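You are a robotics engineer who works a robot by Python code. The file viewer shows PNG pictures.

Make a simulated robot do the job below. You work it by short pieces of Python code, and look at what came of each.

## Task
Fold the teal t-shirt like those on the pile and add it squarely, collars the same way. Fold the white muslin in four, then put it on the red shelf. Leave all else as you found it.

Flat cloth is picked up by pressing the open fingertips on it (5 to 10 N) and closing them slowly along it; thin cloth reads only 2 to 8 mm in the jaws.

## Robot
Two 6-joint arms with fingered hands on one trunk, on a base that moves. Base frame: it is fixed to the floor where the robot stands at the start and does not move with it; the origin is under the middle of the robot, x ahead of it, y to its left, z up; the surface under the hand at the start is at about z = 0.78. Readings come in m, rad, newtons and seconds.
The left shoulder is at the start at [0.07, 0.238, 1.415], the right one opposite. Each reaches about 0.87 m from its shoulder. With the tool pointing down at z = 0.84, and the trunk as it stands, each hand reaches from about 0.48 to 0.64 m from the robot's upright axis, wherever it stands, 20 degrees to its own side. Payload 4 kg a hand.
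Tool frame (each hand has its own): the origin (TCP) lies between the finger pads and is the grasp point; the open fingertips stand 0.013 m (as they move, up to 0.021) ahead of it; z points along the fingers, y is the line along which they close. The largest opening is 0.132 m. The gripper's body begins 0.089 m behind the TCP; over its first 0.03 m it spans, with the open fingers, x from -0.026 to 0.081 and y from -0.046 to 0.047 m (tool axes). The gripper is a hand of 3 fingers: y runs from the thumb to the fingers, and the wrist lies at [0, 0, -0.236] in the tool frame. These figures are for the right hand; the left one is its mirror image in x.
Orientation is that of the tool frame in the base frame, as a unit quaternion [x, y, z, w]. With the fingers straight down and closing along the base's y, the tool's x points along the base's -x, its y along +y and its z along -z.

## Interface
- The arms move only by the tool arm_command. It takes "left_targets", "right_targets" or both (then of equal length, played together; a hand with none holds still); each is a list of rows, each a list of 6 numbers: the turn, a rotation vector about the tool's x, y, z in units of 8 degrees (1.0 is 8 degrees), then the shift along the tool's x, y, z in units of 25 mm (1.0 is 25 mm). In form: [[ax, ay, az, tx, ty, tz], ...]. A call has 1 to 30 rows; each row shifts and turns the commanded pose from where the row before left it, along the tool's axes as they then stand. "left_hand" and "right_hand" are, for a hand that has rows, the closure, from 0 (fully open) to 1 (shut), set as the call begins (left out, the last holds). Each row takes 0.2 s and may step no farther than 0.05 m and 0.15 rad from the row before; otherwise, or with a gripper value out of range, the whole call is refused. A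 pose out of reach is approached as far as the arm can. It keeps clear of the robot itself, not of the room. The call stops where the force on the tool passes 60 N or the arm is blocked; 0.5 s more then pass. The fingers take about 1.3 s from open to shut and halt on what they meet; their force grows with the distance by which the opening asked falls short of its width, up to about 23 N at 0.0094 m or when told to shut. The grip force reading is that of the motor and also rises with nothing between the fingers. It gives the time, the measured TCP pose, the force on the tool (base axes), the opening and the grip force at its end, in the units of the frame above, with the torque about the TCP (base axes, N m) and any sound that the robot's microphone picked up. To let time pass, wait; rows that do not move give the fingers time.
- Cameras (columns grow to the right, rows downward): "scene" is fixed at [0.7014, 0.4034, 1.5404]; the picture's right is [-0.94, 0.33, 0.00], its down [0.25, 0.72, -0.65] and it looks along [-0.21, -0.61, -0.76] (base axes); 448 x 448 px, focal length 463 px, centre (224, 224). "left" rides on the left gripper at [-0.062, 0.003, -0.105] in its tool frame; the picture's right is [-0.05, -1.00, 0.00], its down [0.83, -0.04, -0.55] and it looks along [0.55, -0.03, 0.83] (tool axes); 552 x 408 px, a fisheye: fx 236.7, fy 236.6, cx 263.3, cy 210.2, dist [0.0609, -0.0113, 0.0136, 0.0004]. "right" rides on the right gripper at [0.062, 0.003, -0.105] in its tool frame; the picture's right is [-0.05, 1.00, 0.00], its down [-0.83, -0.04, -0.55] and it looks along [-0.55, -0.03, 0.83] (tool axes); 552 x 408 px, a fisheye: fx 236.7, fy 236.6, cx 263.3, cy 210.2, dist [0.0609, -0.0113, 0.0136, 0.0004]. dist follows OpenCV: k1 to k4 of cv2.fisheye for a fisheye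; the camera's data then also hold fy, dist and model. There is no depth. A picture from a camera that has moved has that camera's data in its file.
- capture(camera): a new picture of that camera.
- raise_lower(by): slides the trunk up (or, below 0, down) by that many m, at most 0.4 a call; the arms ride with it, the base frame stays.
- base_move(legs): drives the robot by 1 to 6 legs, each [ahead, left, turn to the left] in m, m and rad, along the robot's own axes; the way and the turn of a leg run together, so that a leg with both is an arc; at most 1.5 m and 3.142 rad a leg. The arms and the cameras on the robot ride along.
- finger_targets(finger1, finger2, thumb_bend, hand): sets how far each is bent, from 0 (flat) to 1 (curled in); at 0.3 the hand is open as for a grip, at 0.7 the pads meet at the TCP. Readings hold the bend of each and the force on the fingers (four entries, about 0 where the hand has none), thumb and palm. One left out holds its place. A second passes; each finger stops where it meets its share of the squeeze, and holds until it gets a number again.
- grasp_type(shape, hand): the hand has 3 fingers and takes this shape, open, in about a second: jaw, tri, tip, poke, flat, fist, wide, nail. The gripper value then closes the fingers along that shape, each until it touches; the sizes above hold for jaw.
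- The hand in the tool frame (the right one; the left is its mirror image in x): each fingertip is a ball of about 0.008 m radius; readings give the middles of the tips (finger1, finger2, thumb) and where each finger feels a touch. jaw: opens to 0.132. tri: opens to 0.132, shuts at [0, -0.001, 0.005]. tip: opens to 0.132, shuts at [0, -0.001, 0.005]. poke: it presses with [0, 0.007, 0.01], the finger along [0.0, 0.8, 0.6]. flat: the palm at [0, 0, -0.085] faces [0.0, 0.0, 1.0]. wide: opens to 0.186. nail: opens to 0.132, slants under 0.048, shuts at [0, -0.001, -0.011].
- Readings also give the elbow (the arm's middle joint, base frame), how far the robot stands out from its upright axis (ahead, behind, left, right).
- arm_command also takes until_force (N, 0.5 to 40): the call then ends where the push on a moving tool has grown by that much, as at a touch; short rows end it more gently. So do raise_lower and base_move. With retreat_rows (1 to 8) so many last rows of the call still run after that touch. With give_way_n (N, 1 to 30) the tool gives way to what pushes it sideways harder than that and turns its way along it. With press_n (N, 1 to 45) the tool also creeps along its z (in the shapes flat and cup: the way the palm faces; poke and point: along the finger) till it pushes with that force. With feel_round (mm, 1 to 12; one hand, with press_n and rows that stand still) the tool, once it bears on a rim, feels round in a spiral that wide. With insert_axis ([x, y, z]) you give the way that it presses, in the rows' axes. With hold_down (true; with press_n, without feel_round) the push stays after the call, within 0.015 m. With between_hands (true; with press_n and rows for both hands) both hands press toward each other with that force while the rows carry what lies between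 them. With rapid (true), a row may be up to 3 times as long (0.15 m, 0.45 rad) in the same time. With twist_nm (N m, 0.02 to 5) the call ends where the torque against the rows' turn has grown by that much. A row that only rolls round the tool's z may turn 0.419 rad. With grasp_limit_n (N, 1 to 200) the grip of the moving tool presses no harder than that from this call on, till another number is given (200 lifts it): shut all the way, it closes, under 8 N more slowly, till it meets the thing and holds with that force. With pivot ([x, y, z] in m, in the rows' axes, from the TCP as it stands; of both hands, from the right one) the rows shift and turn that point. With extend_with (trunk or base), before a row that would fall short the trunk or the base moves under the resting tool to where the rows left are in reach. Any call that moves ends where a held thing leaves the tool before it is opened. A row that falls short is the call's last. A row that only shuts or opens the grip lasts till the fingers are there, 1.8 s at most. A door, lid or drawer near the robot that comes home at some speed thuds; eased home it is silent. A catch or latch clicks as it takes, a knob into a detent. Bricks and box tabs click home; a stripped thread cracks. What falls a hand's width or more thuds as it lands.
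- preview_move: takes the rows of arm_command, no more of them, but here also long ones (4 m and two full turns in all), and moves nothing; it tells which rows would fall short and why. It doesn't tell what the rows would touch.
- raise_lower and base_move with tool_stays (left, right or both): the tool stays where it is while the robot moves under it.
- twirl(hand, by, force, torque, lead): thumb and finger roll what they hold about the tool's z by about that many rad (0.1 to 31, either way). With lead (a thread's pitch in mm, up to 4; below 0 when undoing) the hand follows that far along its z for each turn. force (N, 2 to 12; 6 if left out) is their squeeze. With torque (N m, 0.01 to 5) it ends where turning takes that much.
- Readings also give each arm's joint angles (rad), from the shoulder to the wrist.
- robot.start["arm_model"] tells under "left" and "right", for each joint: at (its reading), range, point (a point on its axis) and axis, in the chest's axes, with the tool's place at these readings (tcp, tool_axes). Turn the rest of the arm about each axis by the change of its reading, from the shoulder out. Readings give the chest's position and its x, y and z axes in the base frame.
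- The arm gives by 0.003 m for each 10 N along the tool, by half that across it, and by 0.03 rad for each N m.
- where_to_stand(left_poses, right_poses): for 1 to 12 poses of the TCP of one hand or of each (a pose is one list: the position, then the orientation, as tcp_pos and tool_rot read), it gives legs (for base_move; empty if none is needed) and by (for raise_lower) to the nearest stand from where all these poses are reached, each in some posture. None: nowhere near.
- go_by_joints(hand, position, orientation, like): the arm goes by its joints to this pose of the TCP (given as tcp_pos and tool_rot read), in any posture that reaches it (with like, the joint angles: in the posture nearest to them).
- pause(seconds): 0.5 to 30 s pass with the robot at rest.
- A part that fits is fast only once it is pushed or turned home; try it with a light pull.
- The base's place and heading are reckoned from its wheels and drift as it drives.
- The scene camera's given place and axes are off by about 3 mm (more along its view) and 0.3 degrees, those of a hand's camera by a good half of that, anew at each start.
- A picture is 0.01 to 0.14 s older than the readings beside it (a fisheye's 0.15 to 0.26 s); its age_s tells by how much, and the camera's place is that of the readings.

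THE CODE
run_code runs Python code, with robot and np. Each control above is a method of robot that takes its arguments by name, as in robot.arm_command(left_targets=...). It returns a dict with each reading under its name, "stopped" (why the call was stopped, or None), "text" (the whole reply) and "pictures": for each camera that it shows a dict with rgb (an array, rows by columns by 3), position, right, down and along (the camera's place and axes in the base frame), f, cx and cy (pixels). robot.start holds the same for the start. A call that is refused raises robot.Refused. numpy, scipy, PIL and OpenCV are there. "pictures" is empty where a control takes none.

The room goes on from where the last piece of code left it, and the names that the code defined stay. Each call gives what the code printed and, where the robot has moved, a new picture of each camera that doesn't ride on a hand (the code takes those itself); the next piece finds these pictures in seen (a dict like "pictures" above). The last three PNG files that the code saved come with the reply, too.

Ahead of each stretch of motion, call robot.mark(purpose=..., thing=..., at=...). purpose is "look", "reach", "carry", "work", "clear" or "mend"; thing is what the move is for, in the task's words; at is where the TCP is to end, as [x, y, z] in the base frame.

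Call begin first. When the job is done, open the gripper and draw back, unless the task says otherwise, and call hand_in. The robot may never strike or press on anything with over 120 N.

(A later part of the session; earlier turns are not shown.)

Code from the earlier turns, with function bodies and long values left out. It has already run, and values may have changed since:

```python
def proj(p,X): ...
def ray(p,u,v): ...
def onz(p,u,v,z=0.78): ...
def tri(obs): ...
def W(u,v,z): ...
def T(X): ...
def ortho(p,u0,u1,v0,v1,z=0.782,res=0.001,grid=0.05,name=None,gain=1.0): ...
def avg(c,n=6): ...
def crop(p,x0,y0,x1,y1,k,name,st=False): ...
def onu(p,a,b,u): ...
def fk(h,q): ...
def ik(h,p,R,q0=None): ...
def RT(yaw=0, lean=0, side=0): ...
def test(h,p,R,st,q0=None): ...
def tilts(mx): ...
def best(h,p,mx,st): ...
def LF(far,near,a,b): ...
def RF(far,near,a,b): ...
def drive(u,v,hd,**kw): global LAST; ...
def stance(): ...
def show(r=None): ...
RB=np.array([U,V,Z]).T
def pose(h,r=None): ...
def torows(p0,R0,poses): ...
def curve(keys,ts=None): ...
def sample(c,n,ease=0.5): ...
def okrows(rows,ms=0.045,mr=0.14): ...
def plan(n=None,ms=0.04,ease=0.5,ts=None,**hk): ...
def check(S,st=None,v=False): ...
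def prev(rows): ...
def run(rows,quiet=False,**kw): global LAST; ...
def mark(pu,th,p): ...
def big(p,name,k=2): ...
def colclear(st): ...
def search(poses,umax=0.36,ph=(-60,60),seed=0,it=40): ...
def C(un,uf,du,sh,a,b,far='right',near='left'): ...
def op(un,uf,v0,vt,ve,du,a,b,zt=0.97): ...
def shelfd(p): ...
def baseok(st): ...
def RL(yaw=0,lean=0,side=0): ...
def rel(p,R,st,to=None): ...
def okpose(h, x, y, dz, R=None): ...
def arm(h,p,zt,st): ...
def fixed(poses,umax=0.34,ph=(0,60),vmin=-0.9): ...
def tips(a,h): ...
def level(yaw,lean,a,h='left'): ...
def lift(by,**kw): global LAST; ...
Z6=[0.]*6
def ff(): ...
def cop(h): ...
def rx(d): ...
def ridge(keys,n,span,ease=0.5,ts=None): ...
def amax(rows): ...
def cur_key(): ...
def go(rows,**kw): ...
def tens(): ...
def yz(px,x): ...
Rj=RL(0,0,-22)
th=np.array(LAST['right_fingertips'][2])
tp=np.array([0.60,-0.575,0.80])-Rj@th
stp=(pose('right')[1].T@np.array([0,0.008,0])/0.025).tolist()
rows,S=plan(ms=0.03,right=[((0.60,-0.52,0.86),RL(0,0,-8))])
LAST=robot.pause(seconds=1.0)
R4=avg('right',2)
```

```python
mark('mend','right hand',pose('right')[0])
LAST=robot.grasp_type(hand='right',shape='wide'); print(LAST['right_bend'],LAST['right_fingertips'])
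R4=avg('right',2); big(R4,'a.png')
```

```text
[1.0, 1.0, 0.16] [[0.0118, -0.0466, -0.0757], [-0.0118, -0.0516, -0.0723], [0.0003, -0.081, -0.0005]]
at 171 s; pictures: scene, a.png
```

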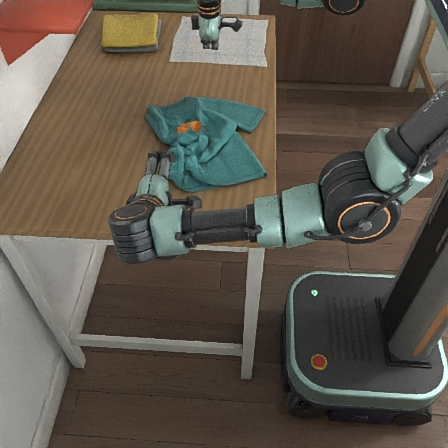

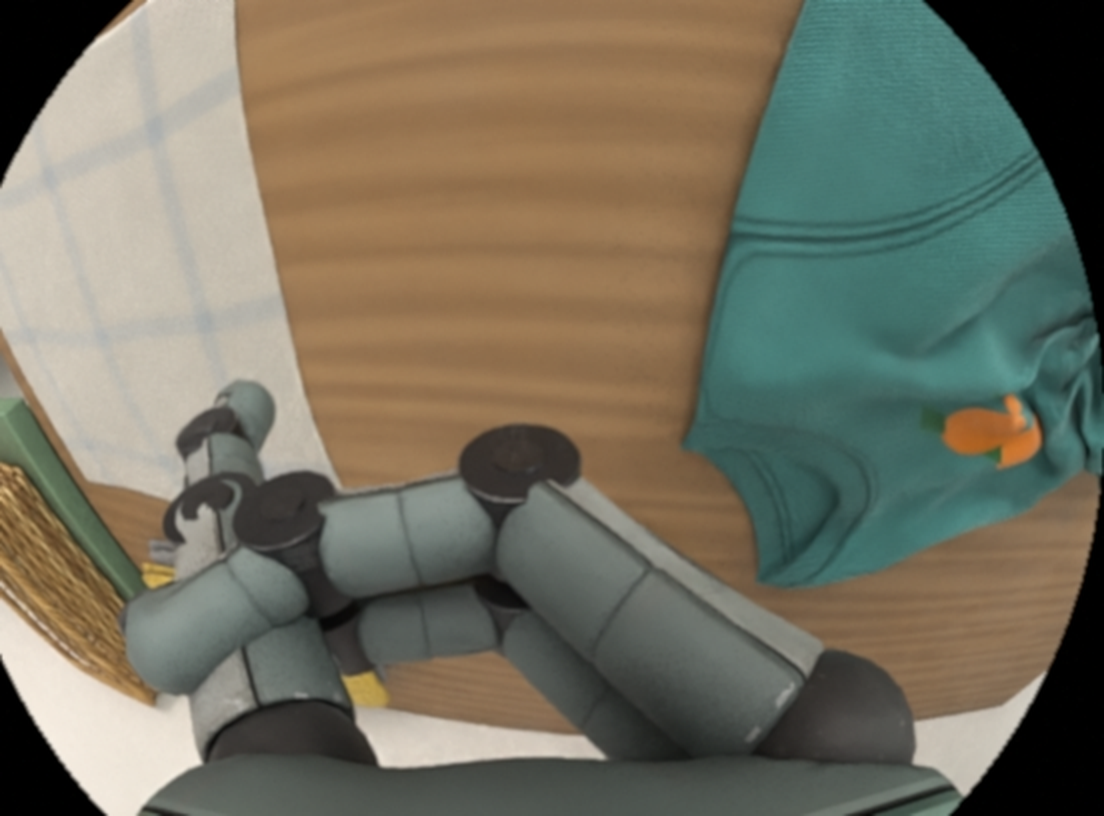

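```python
for i in range(2):
    LAST=robot.pause(seconds=2); print(LAST['right_bend'],LAST['right_fingertips'])
R4=avg('right',2); big(R4,'a.png')
```

```text
[1.0, 1.0, 0.16] [[0.0118, -0.0466, -0.0757], [-0.0118, -0.0516, -0.0723], [0.0003, -0.081, -0.0005]]
[1.0, 1.0, 0.16] [[0.0118, -0.0466, -0.0757], [-0.0118, -0.0516, -0.0723], [0.0003, -0.081, -0.0005]]
at 178 s; pictures: scene, a.png
```

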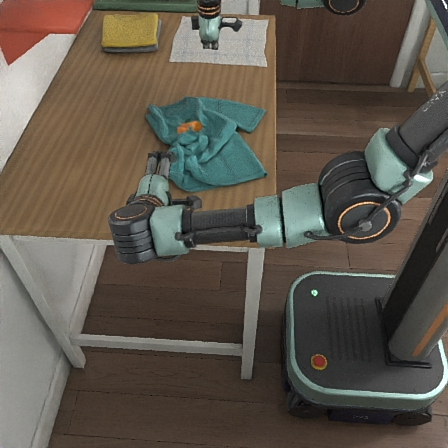

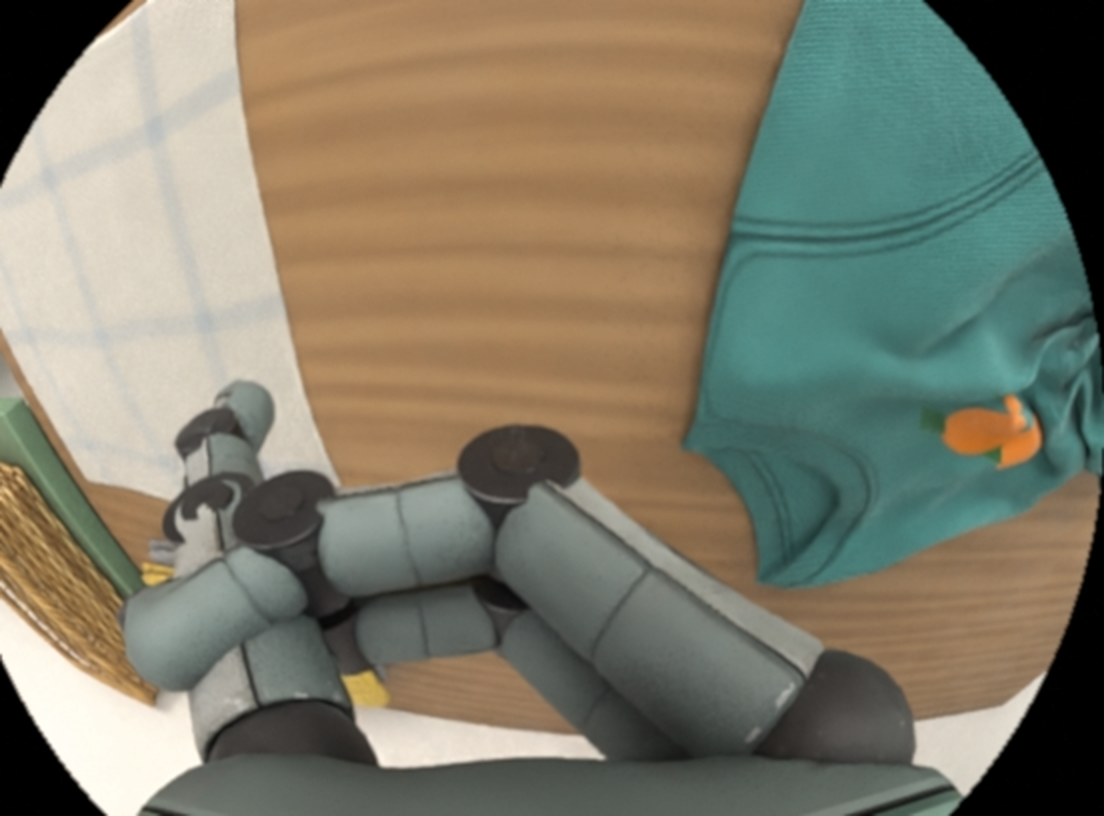

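```python
LAST=robot.finger_targets(hand='right',finger1=0.86,finger2=0.86,thumb_bend=0.0); print(LAST['right_bend'],LAST['right_fingertips'])
LAST=robot.pause(seconds=1.5); print(LAST['right_bend'],LAST['right_fingertips'])
R4=avg('right',2); big(R4,'a.png')
```

```text
[1.0, 1.0, 0.1] [[0.0115, -0.0471, -0.0799], [-0.0121, -0.05, -0.0773], [0.0001, -0.0901, -0.0054]]
[1.0, 1.0, 0.1] [[0.0115, -0.0471, -0.0799], [-0.0121, -0.05, -0.0773], [0.0001, -0.0901, -0.0054]]
at 182 s; pictures: scene, a.png
```

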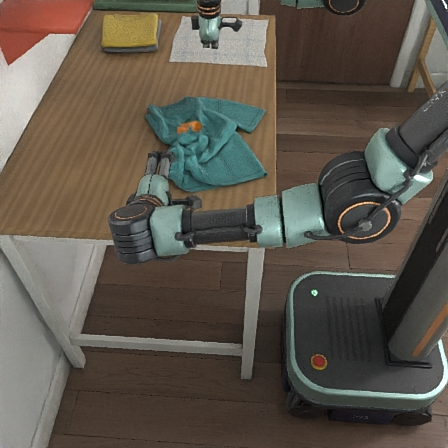

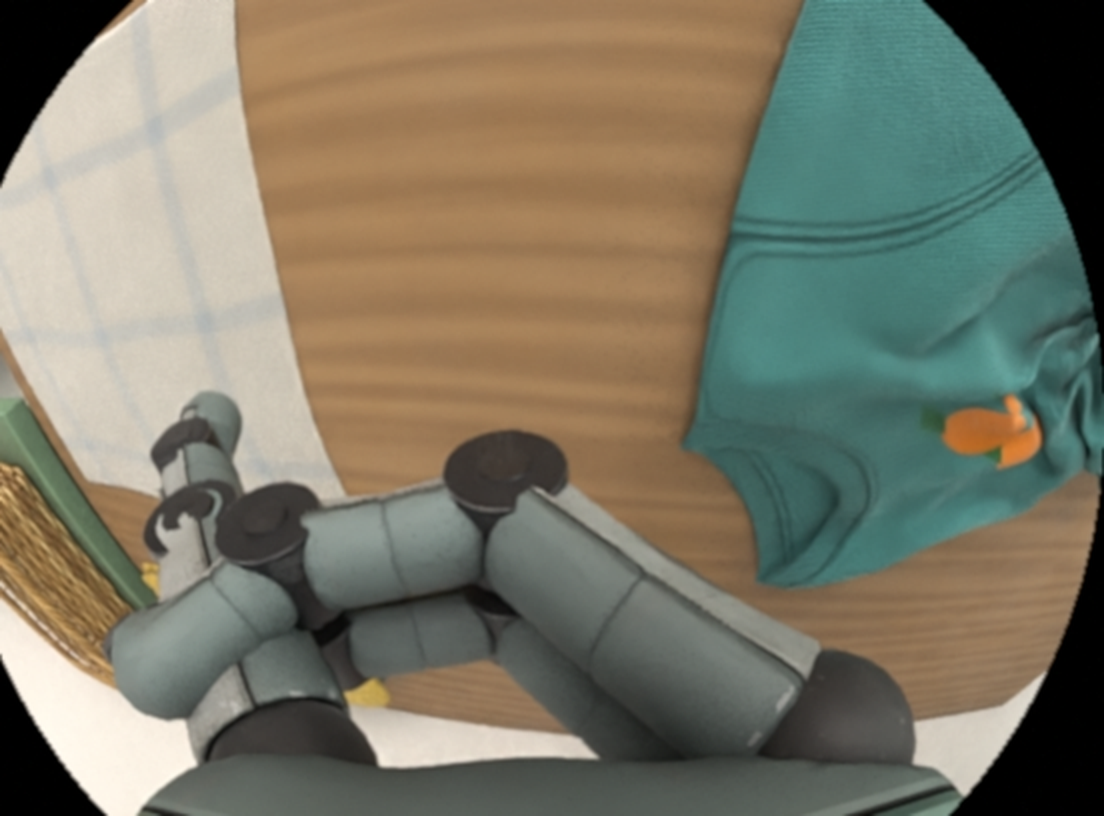

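```python
LAST=robot.grasp_type(hand='right',shape='nail'); print(LAST['right_bend'],LAST['right_fingertips'])
if LAST['right_fingertips'][0][1]<0.0:
    run({'right':[Z6]*8},right_hand=0.85,grasp_limit_n=200,quiet=True); print(LAST['right_bend'],LAST['right_fingertips'],LAST['right_grip_force'])
R4=avg('right',2); big(R4,'a.png')
```

```text
[1.0, 1.0, 0.28] [[0.0127, -0.0497, -0.0666], [-0.0118, -0.0532, -0.0605], [0.0002, -0.0631, 0.0094]]
[1.0, 1.0, 0.77] [[0.0119, -0.0392, -0.064], [-0.012, -0.0401, -0.0611], [-0.0002, 0.0063, -0.019]] 0.1
at 191 s; pictures: scene, a.png
```

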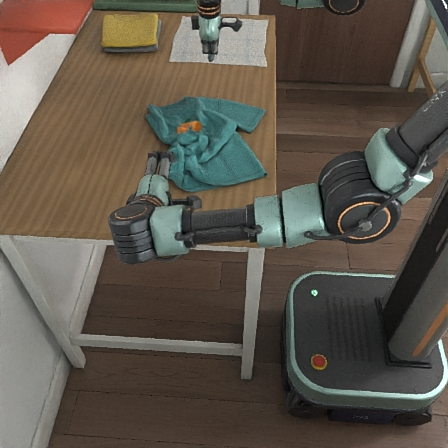

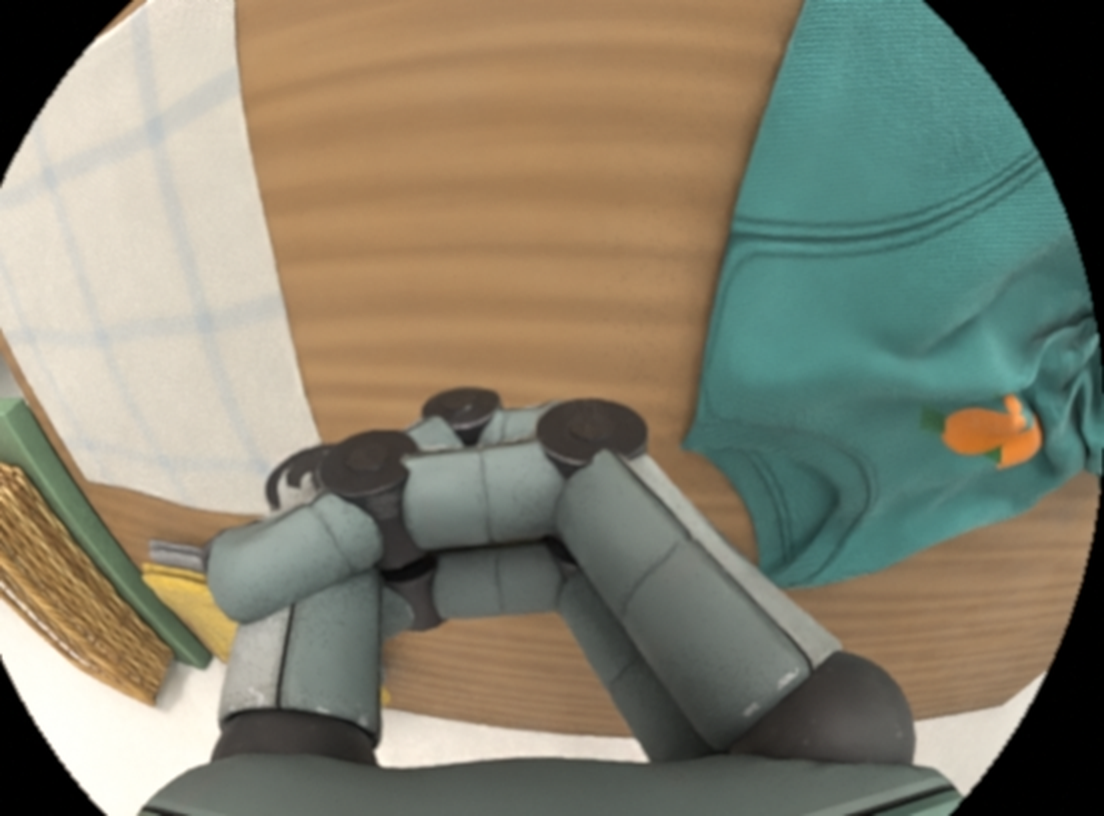

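```python
for c in (0.65,0.3):
    run({'right':[Z6]*6},right_hand=c,quiet=True); print(c,LAST['right_bend'],LAST['right_fingertips'],LAST['right_grip_force'])
    if min(LAST['right_fingertips'][0][1],LAST['right_fingertips'][1][1])>0: break
R4=avg('right',2); big(R4,'a.png')
```

```text
0.65 [1.0, 1.0, 0.8] [[0.0119, -0.0395, -0.0645], [-0.012, -0.04, -0.0615], [0.0005, 0.0048, -0.0202]] 0.0
0.3 [1.0, 1.0, 0.4] [[0.0121, -0.0452, -0.0662], [-0.0117, -0.0485, -0.0609], [0.0004, -0.0244, 0.0064]] 0.1
at 206 s; pictures: scene, a.png
```

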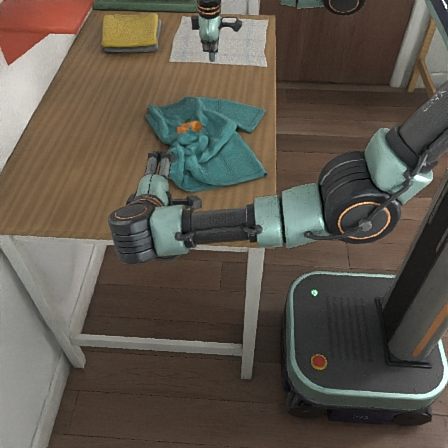

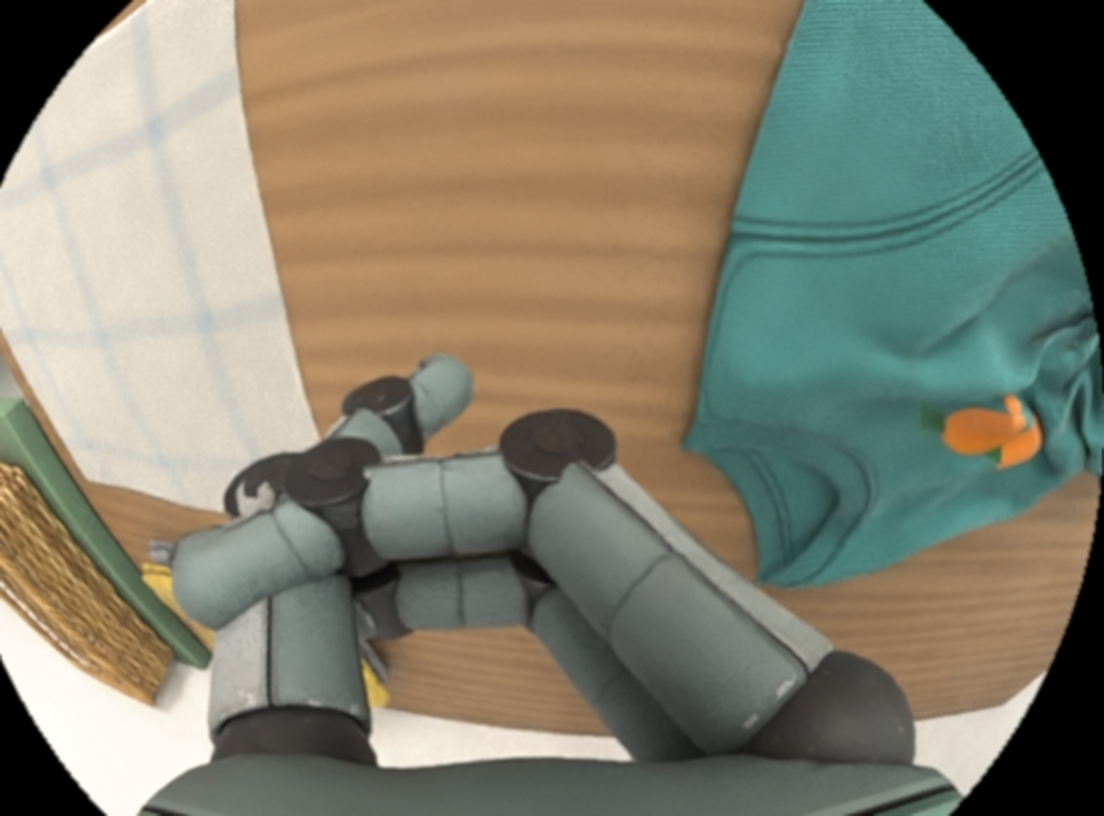

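```python
def free(): return min(LAST['right_fingertips'][0][1],LAST['right_fingertips'][1][1])>0.0
for sh in ['wide','jaw','wide','jaw']:
    LAST=robot.grasp_type(hand='right',shape=sh); print(sh,LAST['right_bend'],LAST['right_fingertips'])
    if free(): break
R4=avg('right',2); big(R4,'a.png')
```

```text
wide [1.0, 1.0, 0.22] [[0.0122, -0.0512, -0.0694], [-0.0121, -0.0552, -0.0659], [0.0002, -0.0741, 0.0038]]
jaw [1.0, 1.0, 0.3] [[0.0131, -0.0511, -0.0653], [-0.012, -0.0554, -0.059], [-0.0002, -0.0635, 0.0091]]
wide [1.0, 1.0, 0.2] [[0.0114, -0.0532, -0.0675], [-0.0113, -0.0589, -0.0595], [0.0005, -0.0747, 0.004]]
jaw [1.0, 1.0, 0.29] [[0.0128, -0.0519, -0.0608], [-0.0123, -0.0587, -0.0546], [-0.0003, -0.0616, 0.009]]
at 212 s; pictures: scene, a.png
```

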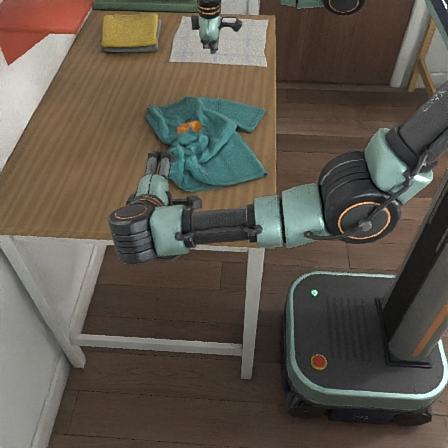

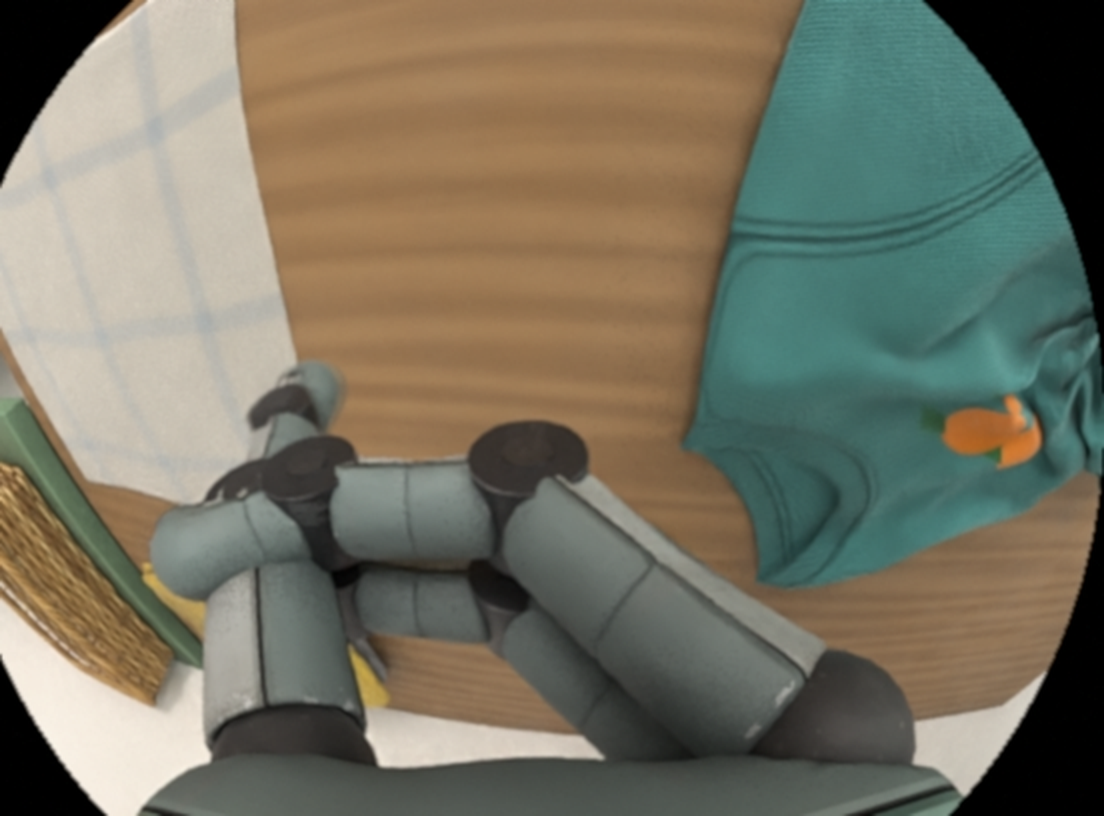

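```python
for sh in ['wide','jaw']*4:
    LAST=robot.grasp_type(hand='right',shape=sh); print(sh,LAST['right_bend'],LAST['right_fingertips'])
    if free(): break
R4=avg('right',2); big(R4,'a.png')
```

```text
wide [1.0, 1.0, 0.28] [[0.012, -0.0557, -0.0634], [-0.0121, -0.0599, -0.0568], [-0.0003, -0.068, 0.0072]]
jaw [1.0, 1.0, 0.29] [[0.0124, -0.0536, -0.0595], [-0.0117, -0.0581, -0.054], [-0.0007, -0.063, 0.0084]]
wide [1.0, 1.0, 0.23] [[0.0131, -0.0561, -0.0604], [-0.012, -0.0614, -0.0564], [-0.0009, -0.0702, 0.0053]]
jaw [1.0, 1.0, 0.29] [[0.0117, -0.0547, -0.0576], [-0.0122, -0.0588, -0.0528], [0.0001, -0.0636, 0.0086]]
wide [1.0, 1.0, 0.24] [[0.0118, -0.0567, -0.0588], [-0.0122, -0.0595, -0.0547], [-0.0001, -0.0666, 0.0071]]
jaw [1.0, 1.0, 0.29] [[0.012, -0.0556, -0.0558], [-0.012, -0.0584, -0.0518], [-0.0002, -0.0631, 0.0091]]
wide [1.0, 1.0, 0.2] [[0.0118, -0.0583, -0.0573], [-0.0122, -0.0602, -0.0548], [-0.0006, -0.0683, 0.0056]]
jaw [1.0, 1.0, 0.29] [[0.0116, -0.0572, -0.0533], [-0.012, -0.0581, -0.0534], [0.0004, -0.0615, 0.0087]]
at 223 s; pictures: scene, a.png
```

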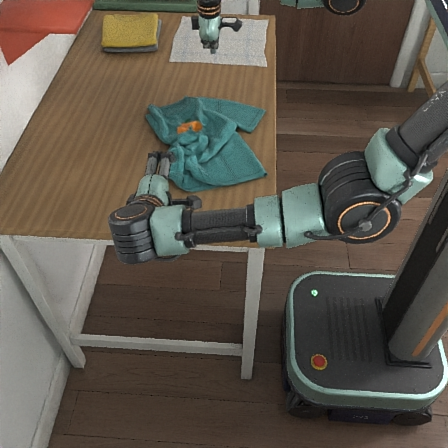

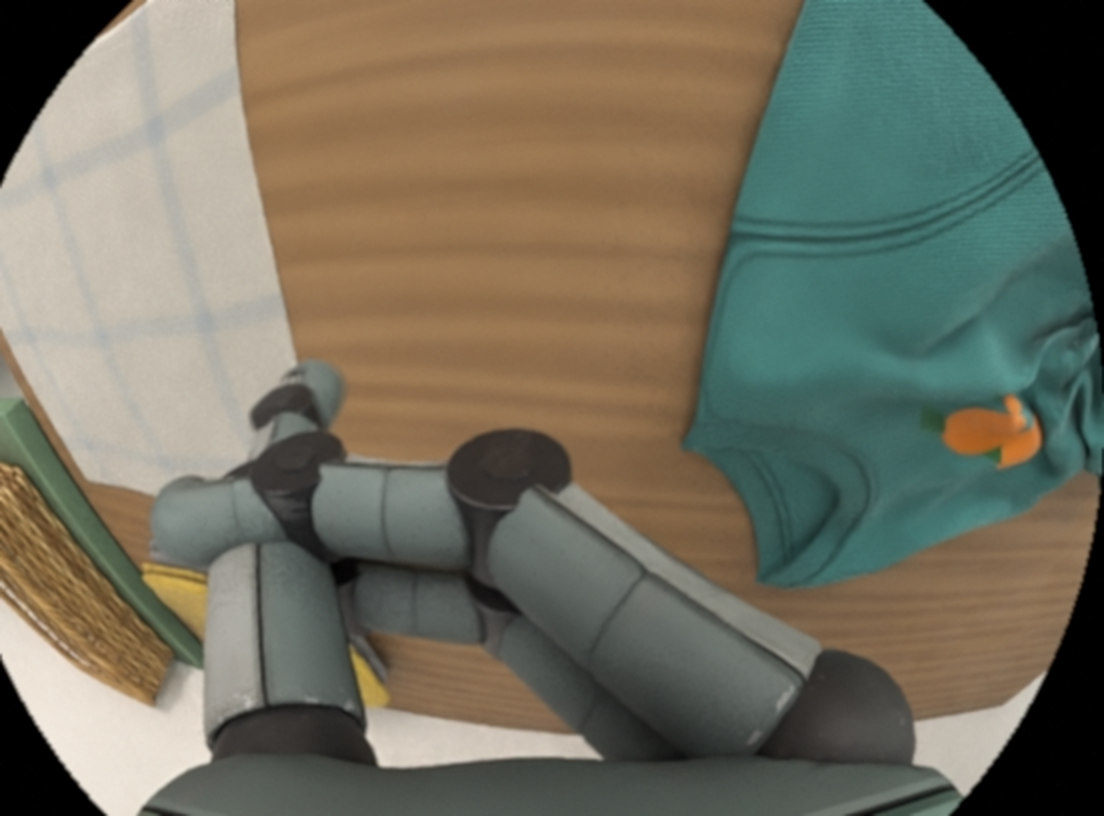

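```python
LAST=robot.grasp_type(hand='right',shape='poke'); print(LAST['right_bend'],LAST['right_fingertips'])
LAST=robot.pause(seconds=1); print(LAST['right_bend'],LAST['right_fingertips'])
R4=avg('right',2); big(R4,'a.png')
```

```text
[0.79, 0.79, 1.0] [[0.0117, 0.0046, -0.0229], [-0.0117, 0.0059, -0.0232], [0.0002, 0.0324, -0.014]]
[0.79, 0.79, 1.0] [[0.0124, 0.0064, -0.024], [-0.0118, 0.0067, -0.0241], [0.0004, 0.0325, -0.0149]]
at 227 s; pictures: scene, a.png
```

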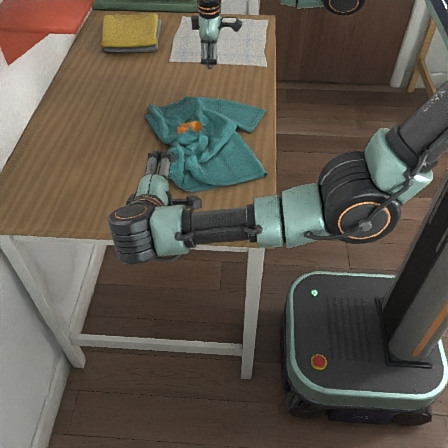

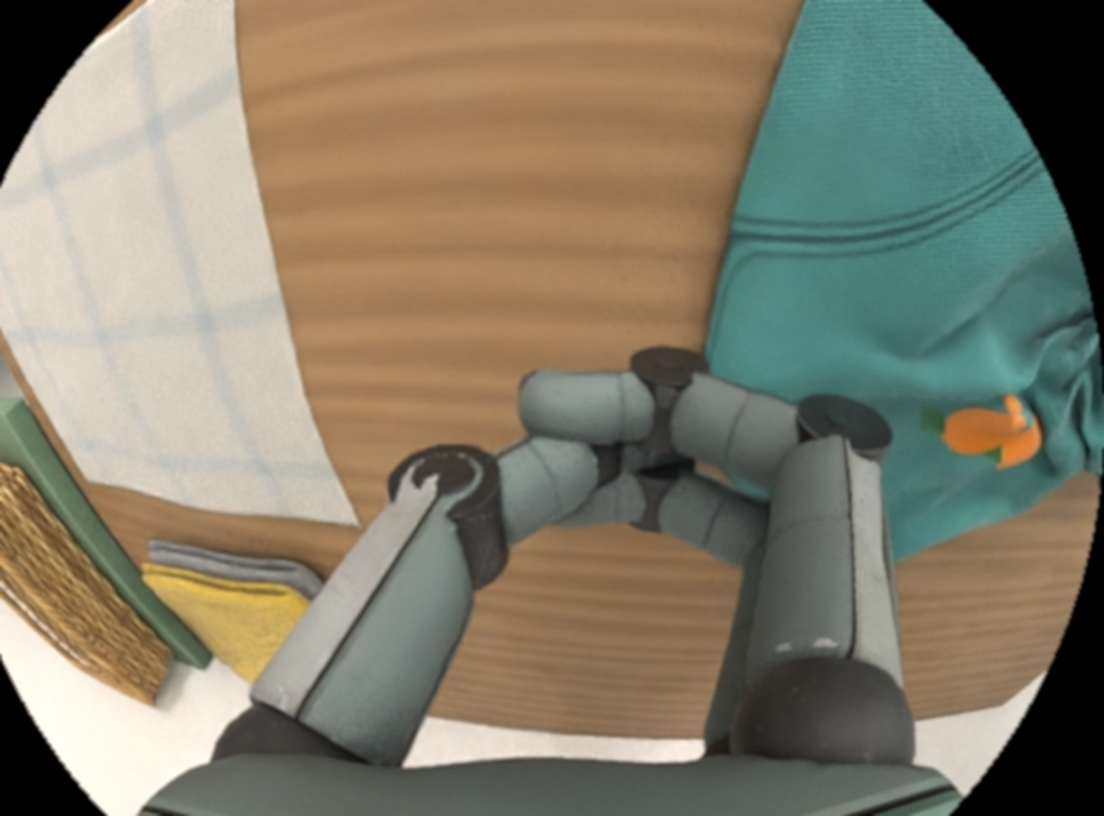

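```python
LAST=robot.grasp_type(hand='right',shape='jaw'); print(LAST['right_bend'],LAST['right_fingertips'])
R4=avg('right',2); big(R4,'a.png')
```

```text
[0.33, 0.32, 0.31] [[0.0118, 0.0677, 0.0076], [-0.0124, 0.0713, 0.0061], [-0.0003, -0.0678, 0.0065]]
at 228 s; pictures: scene, a.png
```

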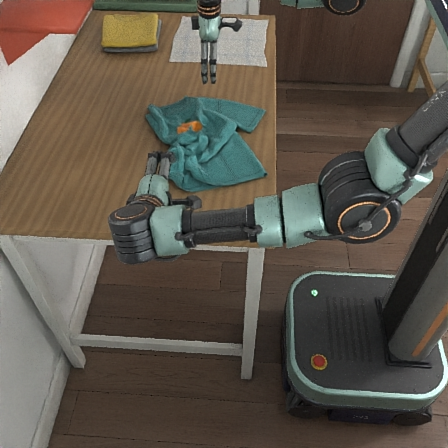

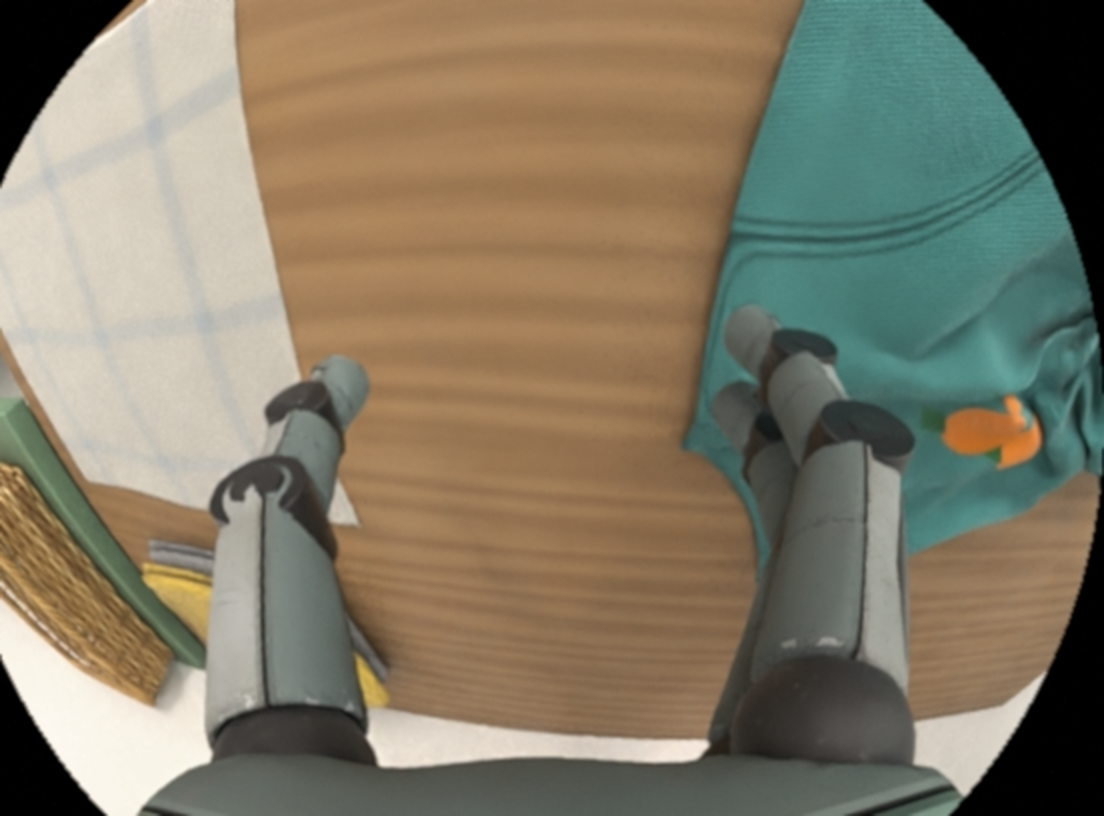

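```python
PL=np.array([0.511,-0.150,0.80]); PR=np.array([0.496,-0.401,0.797])
st2=np.array([-0.075,-0.275,1.373,0.])
k={'left':[rel(PL+[0,0.014,0.07],RL(-65),st2)],'right':[rel(PR+[0,-0.016,0.07],RL(-105),st2)]}
rows,S=plan(**k); check(S)
mark('mend','teal t-shirt',PL+[0,0.014,0.07])
go(rows,left_hand=0.7,right_hand=0.62)
drive(*st2[[0,1,3]])
L4=avg('left',5); R4=avg('right',4); big(L4,'a.png')
ortho(L4,0.40,0.72,-0.30,-0.03,z=0.785,res=0.0003,grid=0.025,name='b.png'); ortho(R4,0.40,0.64,-0.52,-0.28,z=0.784,res=0.0003,grid=0.025,name='c.png')
```

```text
left n 21 min margin -0.000 reach 0.047 q1 -0.19 q5 1.58 shelf wrist 0.438 elbow 0.664
right n 21 min margin 0.012 reach 0.059 q1 -0.19 q5 1.70 shelf wrist 0.221 elbow 0.524
t 232.8 stopped None stance [ 0.1009 -0.0605  1.373   0.3682]
  left [0.6857 0.0828 0.8696] F [-0.1, 0.3, -0.4] w 0.0394 g 0.0 q [ 0.58 -0.18  0.    1.02 -0.15 -1.6   0.53]
  right [ 0.6715 -0.1977  0.8673] F [0.7, -0.4, 1.0] w 0.0496 g 0.0 q [ 0.53 -0.21  0.    1.09 -0.18 -1.63  0.35]
t 235.4 stopped None stance [-0.0745 -0.276   1.373   0.3109]
  left [ 0.5111 -0.1284  0.8701] F [-0.1, 0.6, -0.3] w 0.0394 g 0.1 q [ 0.59 -0.18  0.    1.01 -0.15 -1.6   0.53]
  right [ 0.496  -0.4089  0.8664] F [0.8, -0.8, 1.1] w 0.0499 g 0.1 q [ 0.53 -0.21  0.    1.08 -0.18 -1.62  0.35]
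at 235 s; pictures: scene, a.png, b.png, c.png
```

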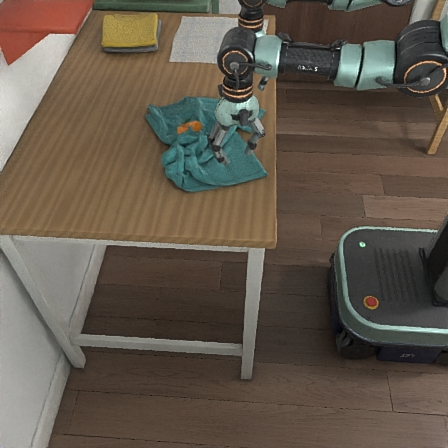

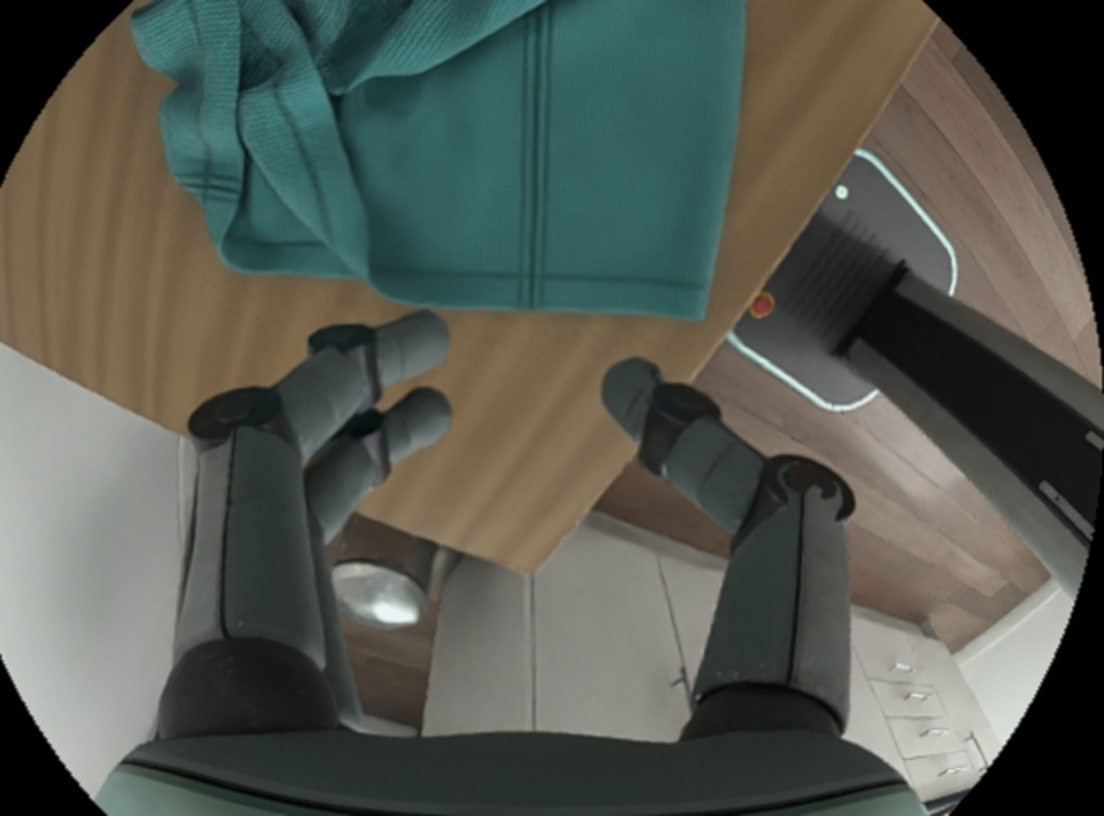

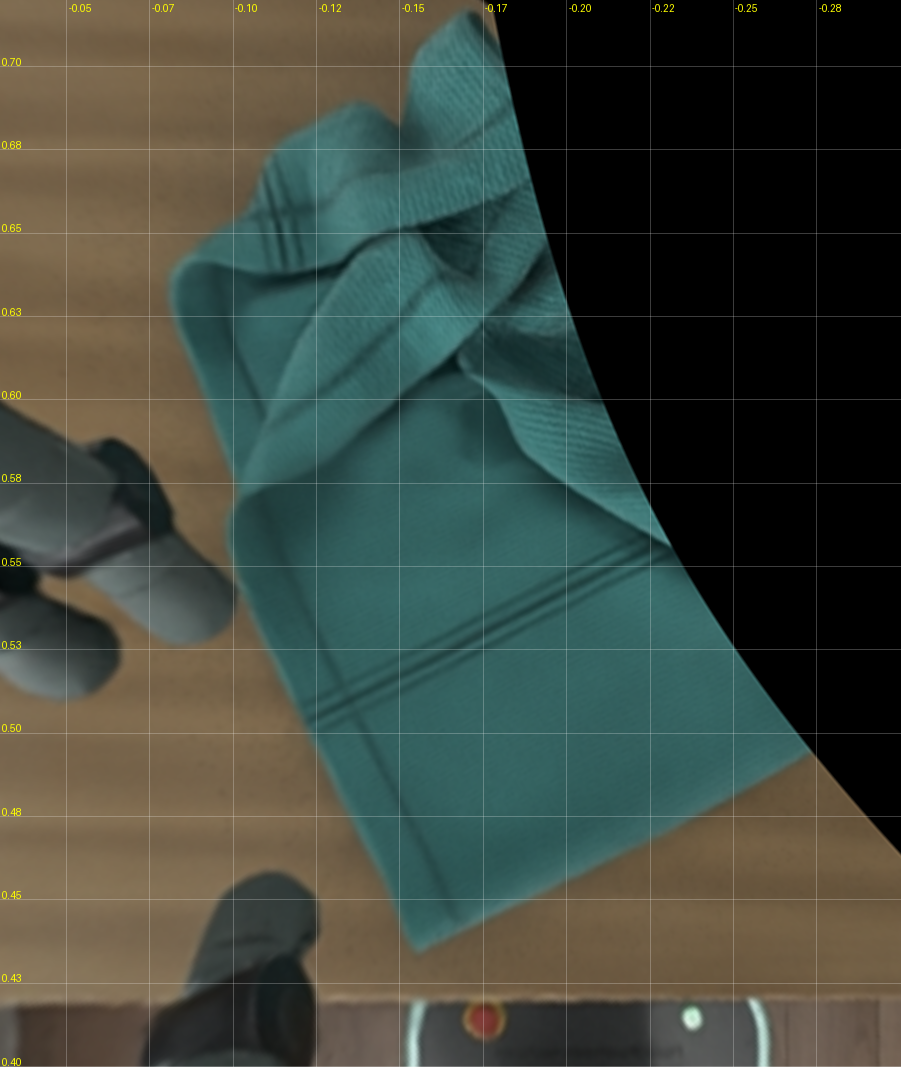

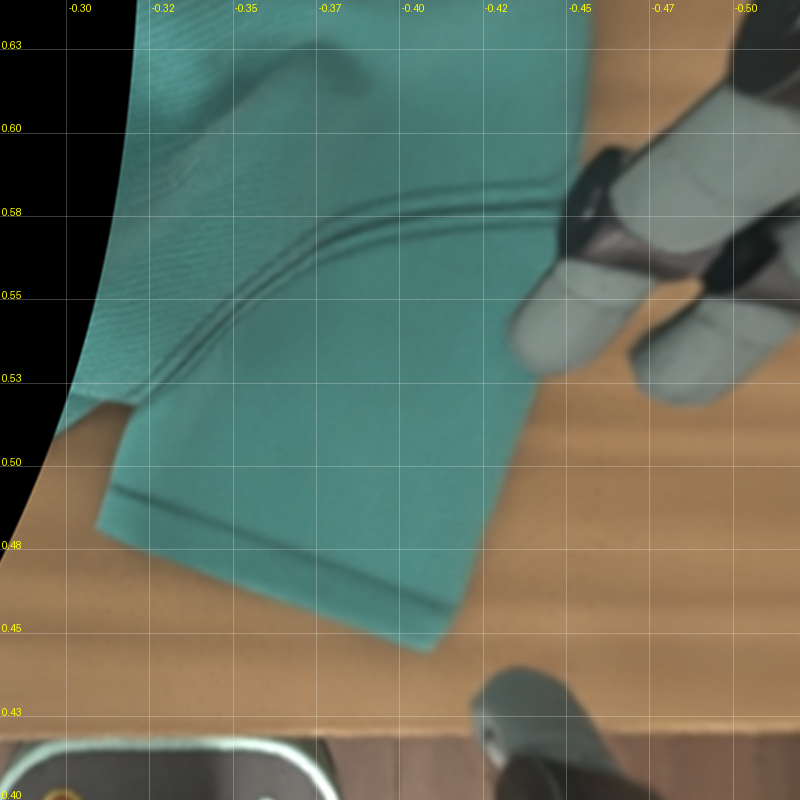

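```python
s=avg('scene',4); l=avg('left',4); r=avg('right',4)
big(s,'s.png'); big(l,'l.png'); big(r,'r.png')
show()
```

```text
t 235.4 stopped None stance [-0.0745 -0.276   1.373   0.3109]
  left [ 0.5111 -0.1284  0.8701] F [-0.1, 0.6, -0.3] w 0.0394 g 0.1 q [ 0.59 -0.18  0.    1.01 -0.15 -1.6   0.53]
  right [ 0.496  -0.4089  0.8664] F [0.8, -0.8, 1.1] w 0.0499 g 0.1 q [ 0.53 -0.21  0.    1.08 -0.18 -1.62  0.35]
at 235 s; pictures: s.png, l.png, r.png
```

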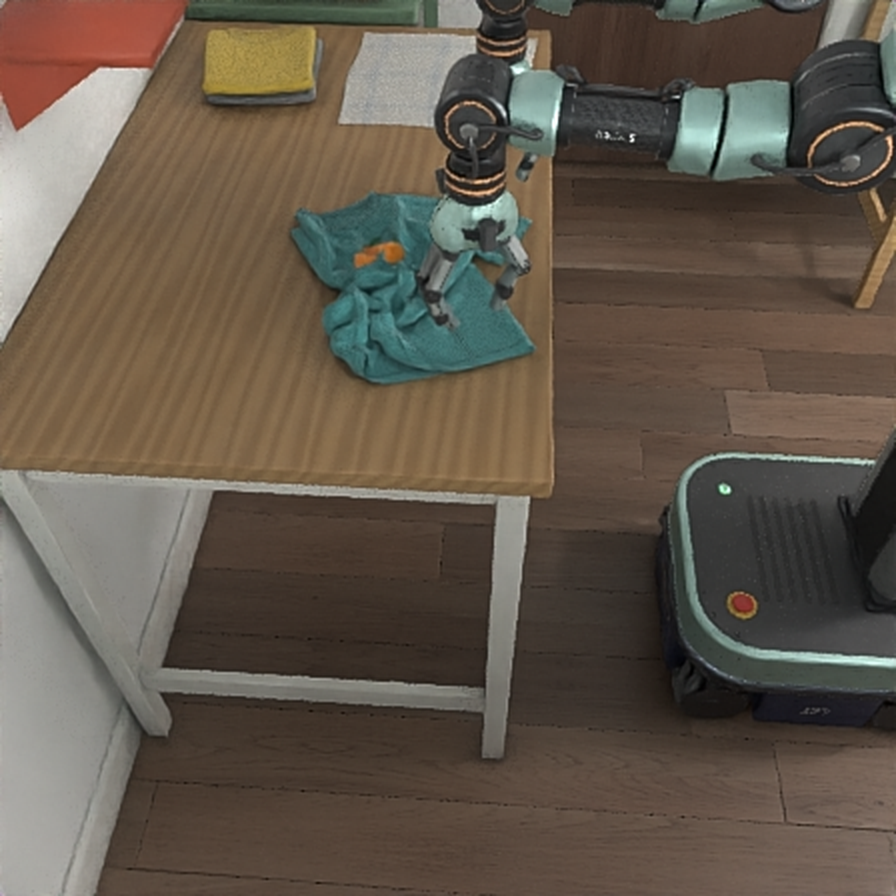

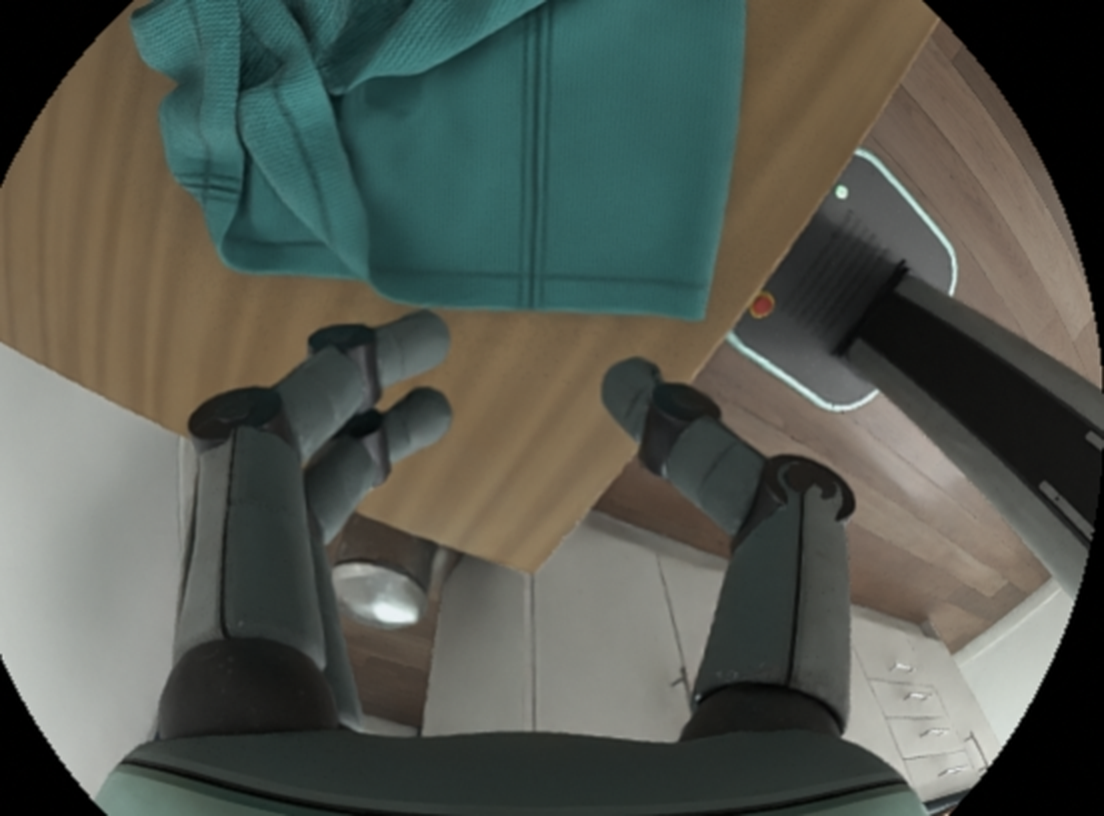

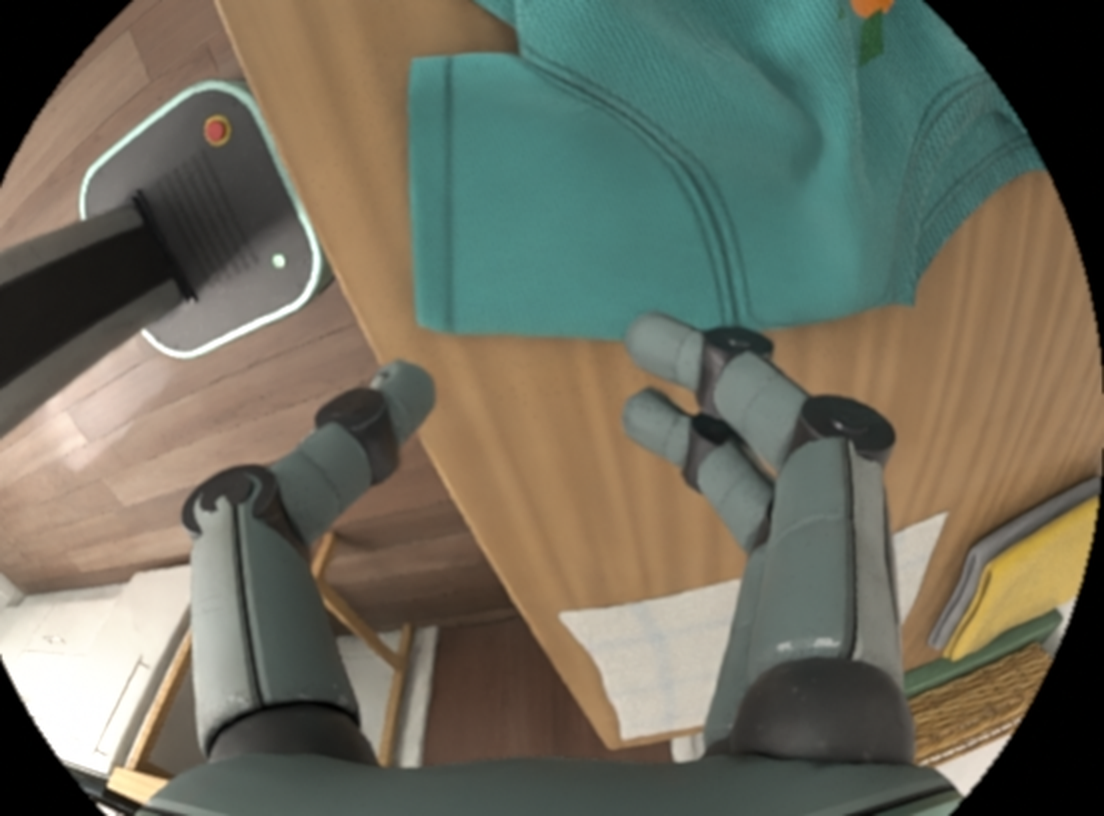

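```python
ortho(l,0.40,0.75,-0.35,-0.03,z=0.786,res=0.0004,name='ol.png',gain=1.3)
ortho(r,0.40,0.80,-0.52,-0.15,z=0.786,res=0.0005,name='or.png',gain=1.2)
ortho(s,0.40,0.85,-0.52,-0.03,z=0.786,res=0.0006,name='os.png',gain=1.4)
```

```text
at 235 s; pictures: ol.png, or.png, os.png
```

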